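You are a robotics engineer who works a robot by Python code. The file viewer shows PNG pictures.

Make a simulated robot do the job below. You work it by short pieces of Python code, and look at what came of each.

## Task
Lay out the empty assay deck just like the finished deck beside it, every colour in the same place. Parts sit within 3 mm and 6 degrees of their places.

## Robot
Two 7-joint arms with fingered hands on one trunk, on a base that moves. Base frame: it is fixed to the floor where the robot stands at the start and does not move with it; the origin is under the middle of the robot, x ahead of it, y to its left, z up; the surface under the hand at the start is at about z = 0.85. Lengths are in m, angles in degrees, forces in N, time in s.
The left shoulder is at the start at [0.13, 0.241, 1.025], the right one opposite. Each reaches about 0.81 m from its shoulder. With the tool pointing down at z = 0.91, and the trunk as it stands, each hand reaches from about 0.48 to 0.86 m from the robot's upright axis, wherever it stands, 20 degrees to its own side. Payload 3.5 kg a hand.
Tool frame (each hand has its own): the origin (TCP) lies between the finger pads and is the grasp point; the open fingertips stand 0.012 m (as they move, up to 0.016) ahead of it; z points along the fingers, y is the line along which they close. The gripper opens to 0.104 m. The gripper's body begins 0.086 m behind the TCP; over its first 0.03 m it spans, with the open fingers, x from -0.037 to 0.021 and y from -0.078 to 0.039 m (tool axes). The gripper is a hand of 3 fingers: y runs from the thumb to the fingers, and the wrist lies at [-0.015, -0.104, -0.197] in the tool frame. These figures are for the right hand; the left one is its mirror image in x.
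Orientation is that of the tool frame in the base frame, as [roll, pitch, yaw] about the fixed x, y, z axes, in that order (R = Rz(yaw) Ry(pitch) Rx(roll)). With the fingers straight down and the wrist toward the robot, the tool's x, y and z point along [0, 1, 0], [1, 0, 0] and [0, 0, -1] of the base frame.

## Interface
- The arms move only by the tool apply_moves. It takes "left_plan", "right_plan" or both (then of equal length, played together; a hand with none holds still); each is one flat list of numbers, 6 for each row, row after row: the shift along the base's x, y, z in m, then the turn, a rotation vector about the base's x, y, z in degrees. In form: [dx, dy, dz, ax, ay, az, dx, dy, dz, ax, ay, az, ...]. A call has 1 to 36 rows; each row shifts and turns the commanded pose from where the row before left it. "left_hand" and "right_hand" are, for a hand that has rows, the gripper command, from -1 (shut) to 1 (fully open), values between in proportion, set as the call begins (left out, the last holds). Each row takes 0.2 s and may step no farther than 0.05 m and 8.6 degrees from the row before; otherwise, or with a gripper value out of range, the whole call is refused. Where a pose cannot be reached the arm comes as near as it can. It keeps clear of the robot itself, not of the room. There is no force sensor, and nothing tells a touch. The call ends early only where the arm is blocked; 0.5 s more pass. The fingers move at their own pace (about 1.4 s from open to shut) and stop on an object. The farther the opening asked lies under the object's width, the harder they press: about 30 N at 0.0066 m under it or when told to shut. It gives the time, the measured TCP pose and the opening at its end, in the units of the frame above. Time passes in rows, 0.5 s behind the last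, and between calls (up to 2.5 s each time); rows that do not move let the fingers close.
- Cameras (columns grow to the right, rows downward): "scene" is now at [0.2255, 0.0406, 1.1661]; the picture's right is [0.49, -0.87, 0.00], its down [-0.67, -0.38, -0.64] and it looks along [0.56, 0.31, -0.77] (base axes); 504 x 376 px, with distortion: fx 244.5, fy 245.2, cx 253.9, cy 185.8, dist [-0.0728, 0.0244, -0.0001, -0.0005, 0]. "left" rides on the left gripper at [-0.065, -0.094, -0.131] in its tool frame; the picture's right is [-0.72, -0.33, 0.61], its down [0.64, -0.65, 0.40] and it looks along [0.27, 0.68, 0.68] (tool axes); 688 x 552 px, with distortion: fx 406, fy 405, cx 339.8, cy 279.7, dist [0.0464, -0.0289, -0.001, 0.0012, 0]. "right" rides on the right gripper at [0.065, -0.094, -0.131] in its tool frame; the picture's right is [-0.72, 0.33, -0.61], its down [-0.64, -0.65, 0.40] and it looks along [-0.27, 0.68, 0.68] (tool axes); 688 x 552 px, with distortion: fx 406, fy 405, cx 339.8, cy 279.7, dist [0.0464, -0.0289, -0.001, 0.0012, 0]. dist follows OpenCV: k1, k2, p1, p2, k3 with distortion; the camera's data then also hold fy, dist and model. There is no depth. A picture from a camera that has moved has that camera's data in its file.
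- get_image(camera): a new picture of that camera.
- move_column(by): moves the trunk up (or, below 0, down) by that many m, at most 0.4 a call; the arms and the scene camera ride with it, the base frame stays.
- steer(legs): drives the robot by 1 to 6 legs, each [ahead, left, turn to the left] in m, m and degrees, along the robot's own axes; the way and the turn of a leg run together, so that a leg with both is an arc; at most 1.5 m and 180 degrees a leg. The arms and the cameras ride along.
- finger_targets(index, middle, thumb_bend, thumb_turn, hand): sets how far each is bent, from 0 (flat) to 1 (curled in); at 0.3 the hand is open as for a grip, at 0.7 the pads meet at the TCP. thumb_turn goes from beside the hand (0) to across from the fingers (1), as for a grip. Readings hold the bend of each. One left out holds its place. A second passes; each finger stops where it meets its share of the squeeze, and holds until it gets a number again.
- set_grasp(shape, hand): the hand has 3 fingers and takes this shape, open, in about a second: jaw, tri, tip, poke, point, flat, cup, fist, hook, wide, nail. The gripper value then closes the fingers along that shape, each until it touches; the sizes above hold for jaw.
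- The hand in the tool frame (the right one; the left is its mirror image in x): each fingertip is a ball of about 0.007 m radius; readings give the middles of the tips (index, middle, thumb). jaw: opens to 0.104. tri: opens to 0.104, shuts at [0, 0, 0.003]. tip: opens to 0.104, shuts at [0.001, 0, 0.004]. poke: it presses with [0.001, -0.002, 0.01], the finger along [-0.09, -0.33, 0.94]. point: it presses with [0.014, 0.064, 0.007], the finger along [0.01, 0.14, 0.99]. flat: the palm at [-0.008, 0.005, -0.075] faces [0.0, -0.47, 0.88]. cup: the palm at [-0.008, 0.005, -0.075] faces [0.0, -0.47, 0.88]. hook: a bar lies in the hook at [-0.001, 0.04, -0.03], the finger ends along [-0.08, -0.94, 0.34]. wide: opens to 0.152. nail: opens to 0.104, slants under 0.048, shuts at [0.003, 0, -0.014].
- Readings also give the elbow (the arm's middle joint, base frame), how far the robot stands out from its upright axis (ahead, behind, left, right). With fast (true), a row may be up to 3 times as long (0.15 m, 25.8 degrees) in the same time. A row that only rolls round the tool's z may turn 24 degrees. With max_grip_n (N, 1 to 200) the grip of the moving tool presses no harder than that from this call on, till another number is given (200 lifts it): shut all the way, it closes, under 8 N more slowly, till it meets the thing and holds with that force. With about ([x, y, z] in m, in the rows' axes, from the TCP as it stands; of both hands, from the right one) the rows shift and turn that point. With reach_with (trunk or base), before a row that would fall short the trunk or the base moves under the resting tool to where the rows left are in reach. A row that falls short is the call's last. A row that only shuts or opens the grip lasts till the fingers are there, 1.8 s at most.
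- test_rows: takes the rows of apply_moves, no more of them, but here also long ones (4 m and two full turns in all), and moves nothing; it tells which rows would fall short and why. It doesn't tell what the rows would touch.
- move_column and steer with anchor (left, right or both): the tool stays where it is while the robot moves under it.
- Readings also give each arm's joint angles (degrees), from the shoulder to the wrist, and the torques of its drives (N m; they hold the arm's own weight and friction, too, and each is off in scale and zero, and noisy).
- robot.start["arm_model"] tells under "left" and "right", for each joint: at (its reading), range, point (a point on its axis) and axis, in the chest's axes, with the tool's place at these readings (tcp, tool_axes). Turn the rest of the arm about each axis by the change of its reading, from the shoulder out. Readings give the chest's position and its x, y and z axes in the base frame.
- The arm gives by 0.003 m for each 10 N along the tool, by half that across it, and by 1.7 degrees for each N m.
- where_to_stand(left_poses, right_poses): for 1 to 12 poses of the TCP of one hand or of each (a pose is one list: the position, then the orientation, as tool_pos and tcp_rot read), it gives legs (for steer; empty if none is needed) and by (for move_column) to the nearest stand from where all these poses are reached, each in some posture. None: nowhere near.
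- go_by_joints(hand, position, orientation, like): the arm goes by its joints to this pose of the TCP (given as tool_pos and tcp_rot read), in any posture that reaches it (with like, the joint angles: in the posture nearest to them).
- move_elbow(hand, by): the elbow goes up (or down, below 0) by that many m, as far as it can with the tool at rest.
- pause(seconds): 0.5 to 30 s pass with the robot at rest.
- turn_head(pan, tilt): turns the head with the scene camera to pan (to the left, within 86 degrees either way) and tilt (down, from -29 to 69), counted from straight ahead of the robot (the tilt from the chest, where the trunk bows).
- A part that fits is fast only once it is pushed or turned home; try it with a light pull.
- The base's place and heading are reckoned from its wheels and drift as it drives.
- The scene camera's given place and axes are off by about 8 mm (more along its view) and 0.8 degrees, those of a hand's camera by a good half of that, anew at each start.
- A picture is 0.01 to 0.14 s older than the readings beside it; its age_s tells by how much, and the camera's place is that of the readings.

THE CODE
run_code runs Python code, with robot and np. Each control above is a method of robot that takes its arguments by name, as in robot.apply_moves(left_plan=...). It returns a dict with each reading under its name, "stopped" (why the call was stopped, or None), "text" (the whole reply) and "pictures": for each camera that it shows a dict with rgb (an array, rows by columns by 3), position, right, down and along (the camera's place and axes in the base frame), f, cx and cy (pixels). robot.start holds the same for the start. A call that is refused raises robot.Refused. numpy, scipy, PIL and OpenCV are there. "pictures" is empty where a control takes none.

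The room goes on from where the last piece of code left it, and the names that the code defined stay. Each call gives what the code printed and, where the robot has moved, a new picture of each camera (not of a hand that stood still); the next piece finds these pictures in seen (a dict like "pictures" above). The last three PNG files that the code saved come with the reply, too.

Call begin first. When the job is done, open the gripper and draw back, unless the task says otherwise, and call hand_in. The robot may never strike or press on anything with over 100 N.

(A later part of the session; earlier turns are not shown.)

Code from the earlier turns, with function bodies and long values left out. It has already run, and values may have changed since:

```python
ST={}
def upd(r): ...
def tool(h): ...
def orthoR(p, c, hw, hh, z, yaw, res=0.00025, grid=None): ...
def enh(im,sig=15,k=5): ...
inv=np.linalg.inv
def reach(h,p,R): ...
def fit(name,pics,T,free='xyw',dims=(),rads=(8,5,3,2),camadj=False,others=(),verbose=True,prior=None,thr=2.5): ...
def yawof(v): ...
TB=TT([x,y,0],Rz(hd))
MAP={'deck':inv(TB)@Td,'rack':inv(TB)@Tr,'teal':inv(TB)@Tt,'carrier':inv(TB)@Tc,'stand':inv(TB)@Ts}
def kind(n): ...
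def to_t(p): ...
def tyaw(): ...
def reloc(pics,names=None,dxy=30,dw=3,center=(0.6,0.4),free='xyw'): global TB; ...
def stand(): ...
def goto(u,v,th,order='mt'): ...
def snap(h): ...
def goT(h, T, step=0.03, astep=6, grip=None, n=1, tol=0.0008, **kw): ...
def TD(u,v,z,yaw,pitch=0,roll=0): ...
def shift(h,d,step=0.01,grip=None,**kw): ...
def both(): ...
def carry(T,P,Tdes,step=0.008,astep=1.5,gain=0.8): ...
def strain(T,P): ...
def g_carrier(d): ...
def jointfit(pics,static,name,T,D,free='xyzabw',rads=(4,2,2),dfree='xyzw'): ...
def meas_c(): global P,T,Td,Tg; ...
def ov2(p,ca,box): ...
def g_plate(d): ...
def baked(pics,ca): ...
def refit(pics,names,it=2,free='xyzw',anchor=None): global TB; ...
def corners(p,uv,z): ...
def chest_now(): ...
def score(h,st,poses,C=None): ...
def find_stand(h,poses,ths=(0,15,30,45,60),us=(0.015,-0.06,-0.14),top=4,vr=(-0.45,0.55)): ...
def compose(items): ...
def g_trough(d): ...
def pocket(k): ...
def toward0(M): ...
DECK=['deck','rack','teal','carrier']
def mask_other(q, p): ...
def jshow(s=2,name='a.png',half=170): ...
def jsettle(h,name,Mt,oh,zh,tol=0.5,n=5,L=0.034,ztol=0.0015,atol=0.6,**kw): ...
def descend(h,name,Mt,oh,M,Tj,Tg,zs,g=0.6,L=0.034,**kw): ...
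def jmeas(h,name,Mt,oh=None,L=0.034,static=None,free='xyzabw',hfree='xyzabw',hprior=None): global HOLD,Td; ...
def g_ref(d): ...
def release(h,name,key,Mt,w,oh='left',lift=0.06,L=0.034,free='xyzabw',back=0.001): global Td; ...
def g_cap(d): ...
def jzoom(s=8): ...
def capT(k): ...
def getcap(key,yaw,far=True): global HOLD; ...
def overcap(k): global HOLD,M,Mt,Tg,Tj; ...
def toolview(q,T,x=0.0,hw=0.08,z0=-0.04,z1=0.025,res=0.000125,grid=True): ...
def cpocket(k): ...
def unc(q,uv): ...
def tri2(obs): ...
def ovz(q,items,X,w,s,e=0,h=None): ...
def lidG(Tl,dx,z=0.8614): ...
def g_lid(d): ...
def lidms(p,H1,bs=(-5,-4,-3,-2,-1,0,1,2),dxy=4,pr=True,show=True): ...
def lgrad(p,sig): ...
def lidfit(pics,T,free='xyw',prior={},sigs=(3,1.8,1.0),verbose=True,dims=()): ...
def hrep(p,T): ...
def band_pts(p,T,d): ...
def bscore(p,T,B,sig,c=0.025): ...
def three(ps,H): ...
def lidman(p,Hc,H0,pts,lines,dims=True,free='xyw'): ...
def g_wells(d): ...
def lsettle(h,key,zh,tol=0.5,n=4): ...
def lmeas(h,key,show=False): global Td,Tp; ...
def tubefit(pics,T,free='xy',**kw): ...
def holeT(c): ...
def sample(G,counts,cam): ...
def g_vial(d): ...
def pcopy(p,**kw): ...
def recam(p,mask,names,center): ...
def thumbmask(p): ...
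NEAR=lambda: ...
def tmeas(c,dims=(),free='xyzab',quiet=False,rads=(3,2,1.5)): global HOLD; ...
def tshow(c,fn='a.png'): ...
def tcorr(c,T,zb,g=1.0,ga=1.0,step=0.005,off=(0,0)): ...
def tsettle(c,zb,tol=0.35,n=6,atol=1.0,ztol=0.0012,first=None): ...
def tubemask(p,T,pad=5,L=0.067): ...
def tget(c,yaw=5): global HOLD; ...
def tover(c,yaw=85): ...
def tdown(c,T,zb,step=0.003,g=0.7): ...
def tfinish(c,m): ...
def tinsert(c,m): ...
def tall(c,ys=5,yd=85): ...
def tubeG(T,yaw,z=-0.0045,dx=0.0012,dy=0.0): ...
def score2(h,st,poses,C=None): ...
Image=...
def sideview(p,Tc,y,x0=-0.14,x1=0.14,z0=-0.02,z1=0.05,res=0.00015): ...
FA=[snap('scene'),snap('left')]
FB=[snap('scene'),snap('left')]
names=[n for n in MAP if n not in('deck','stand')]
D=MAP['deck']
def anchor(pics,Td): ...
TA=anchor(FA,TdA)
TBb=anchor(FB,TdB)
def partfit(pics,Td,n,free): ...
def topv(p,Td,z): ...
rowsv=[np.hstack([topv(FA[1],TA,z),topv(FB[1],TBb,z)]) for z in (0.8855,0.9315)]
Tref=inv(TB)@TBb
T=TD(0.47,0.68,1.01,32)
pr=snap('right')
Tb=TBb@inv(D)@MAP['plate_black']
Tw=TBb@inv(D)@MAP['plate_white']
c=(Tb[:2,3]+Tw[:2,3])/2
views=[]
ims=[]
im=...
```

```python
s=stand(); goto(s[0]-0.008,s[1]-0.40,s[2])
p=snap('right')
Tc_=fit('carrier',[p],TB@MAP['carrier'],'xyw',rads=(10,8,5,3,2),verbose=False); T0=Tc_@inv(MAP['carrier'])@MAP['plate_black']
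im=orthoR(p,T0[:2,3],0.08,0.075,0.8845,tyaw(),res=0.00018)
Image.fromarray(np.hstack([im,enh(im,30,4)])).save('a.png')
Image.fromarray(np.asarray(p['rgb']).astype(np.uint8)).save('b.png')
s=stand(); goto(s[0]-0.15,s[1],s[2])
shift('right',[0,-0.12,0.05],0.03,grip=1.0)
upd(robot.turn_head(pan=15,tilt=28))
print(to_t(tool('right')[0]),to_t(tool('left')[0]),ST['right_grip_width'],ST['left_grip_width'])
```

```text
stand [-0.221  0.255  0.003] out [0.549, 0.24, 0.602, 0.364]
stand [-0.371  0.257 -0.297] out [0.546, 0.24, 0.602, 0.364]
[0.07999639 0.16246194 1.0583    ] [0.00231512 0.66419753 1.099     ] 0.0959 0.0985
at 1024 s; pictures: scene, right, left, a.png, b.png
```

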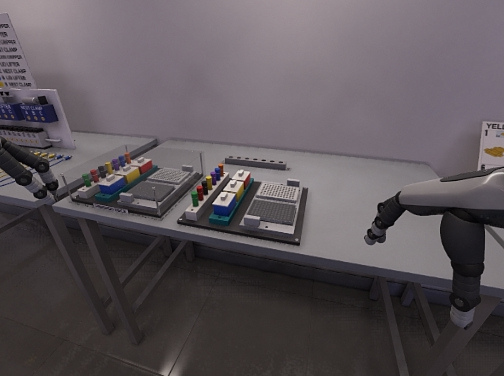

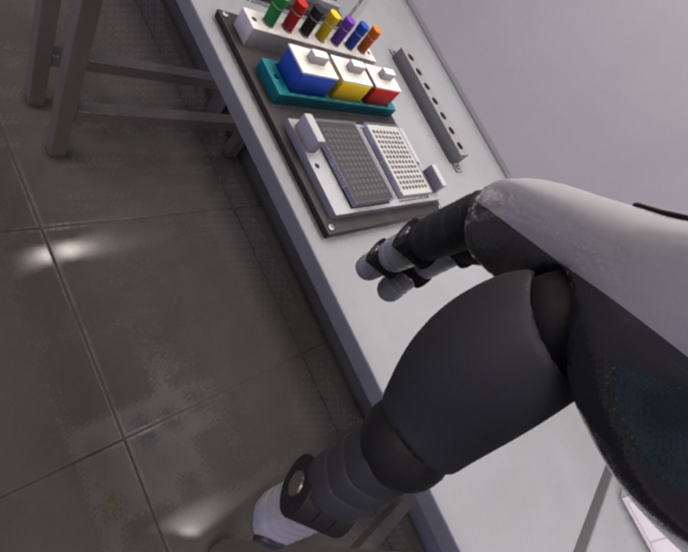

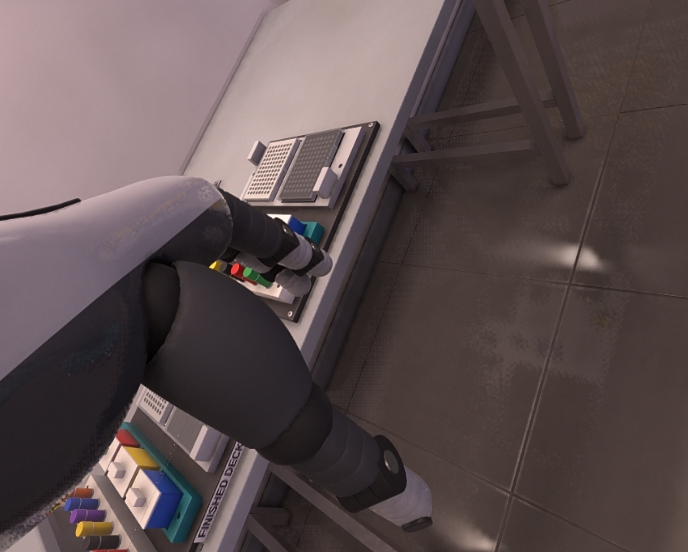

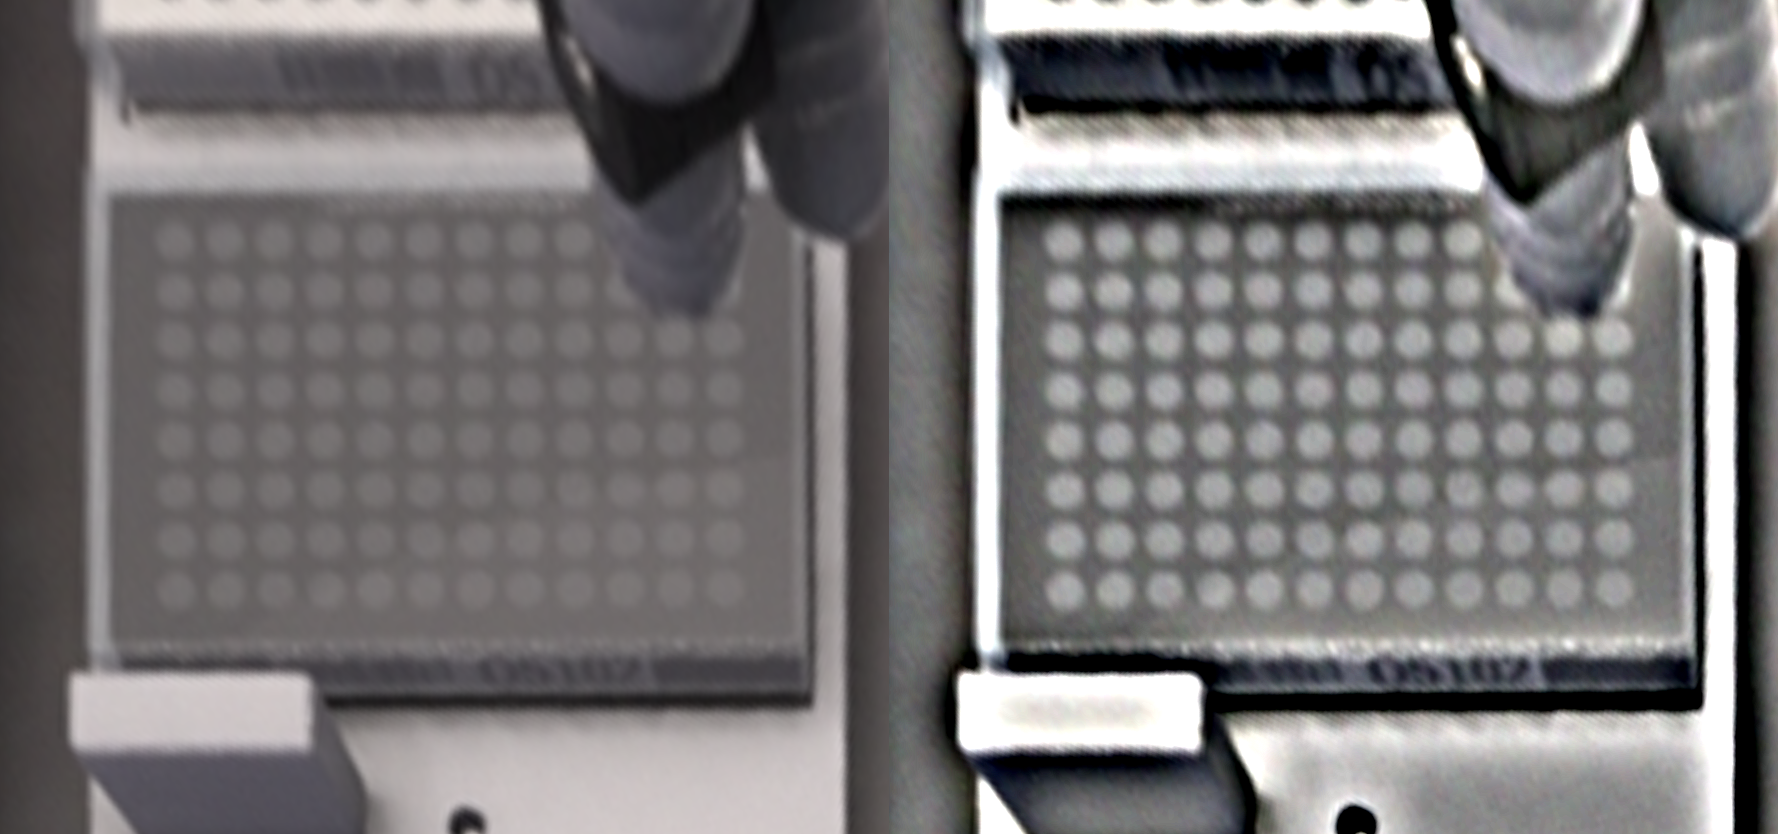

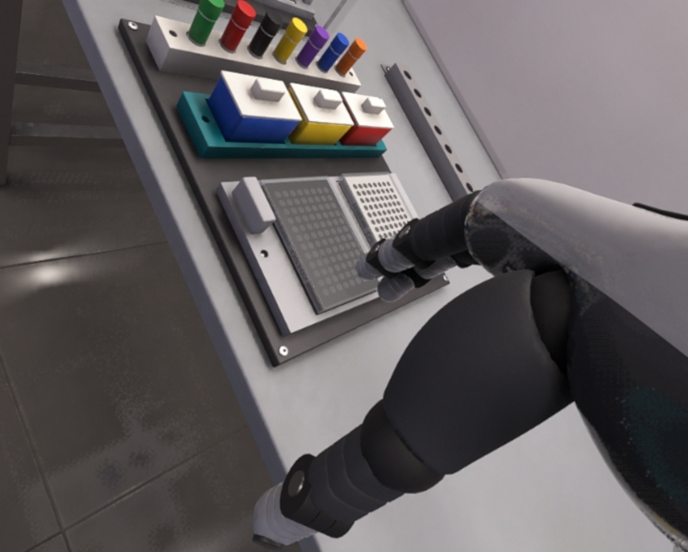

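Request:
hand_in()

```text
Handed in.
```

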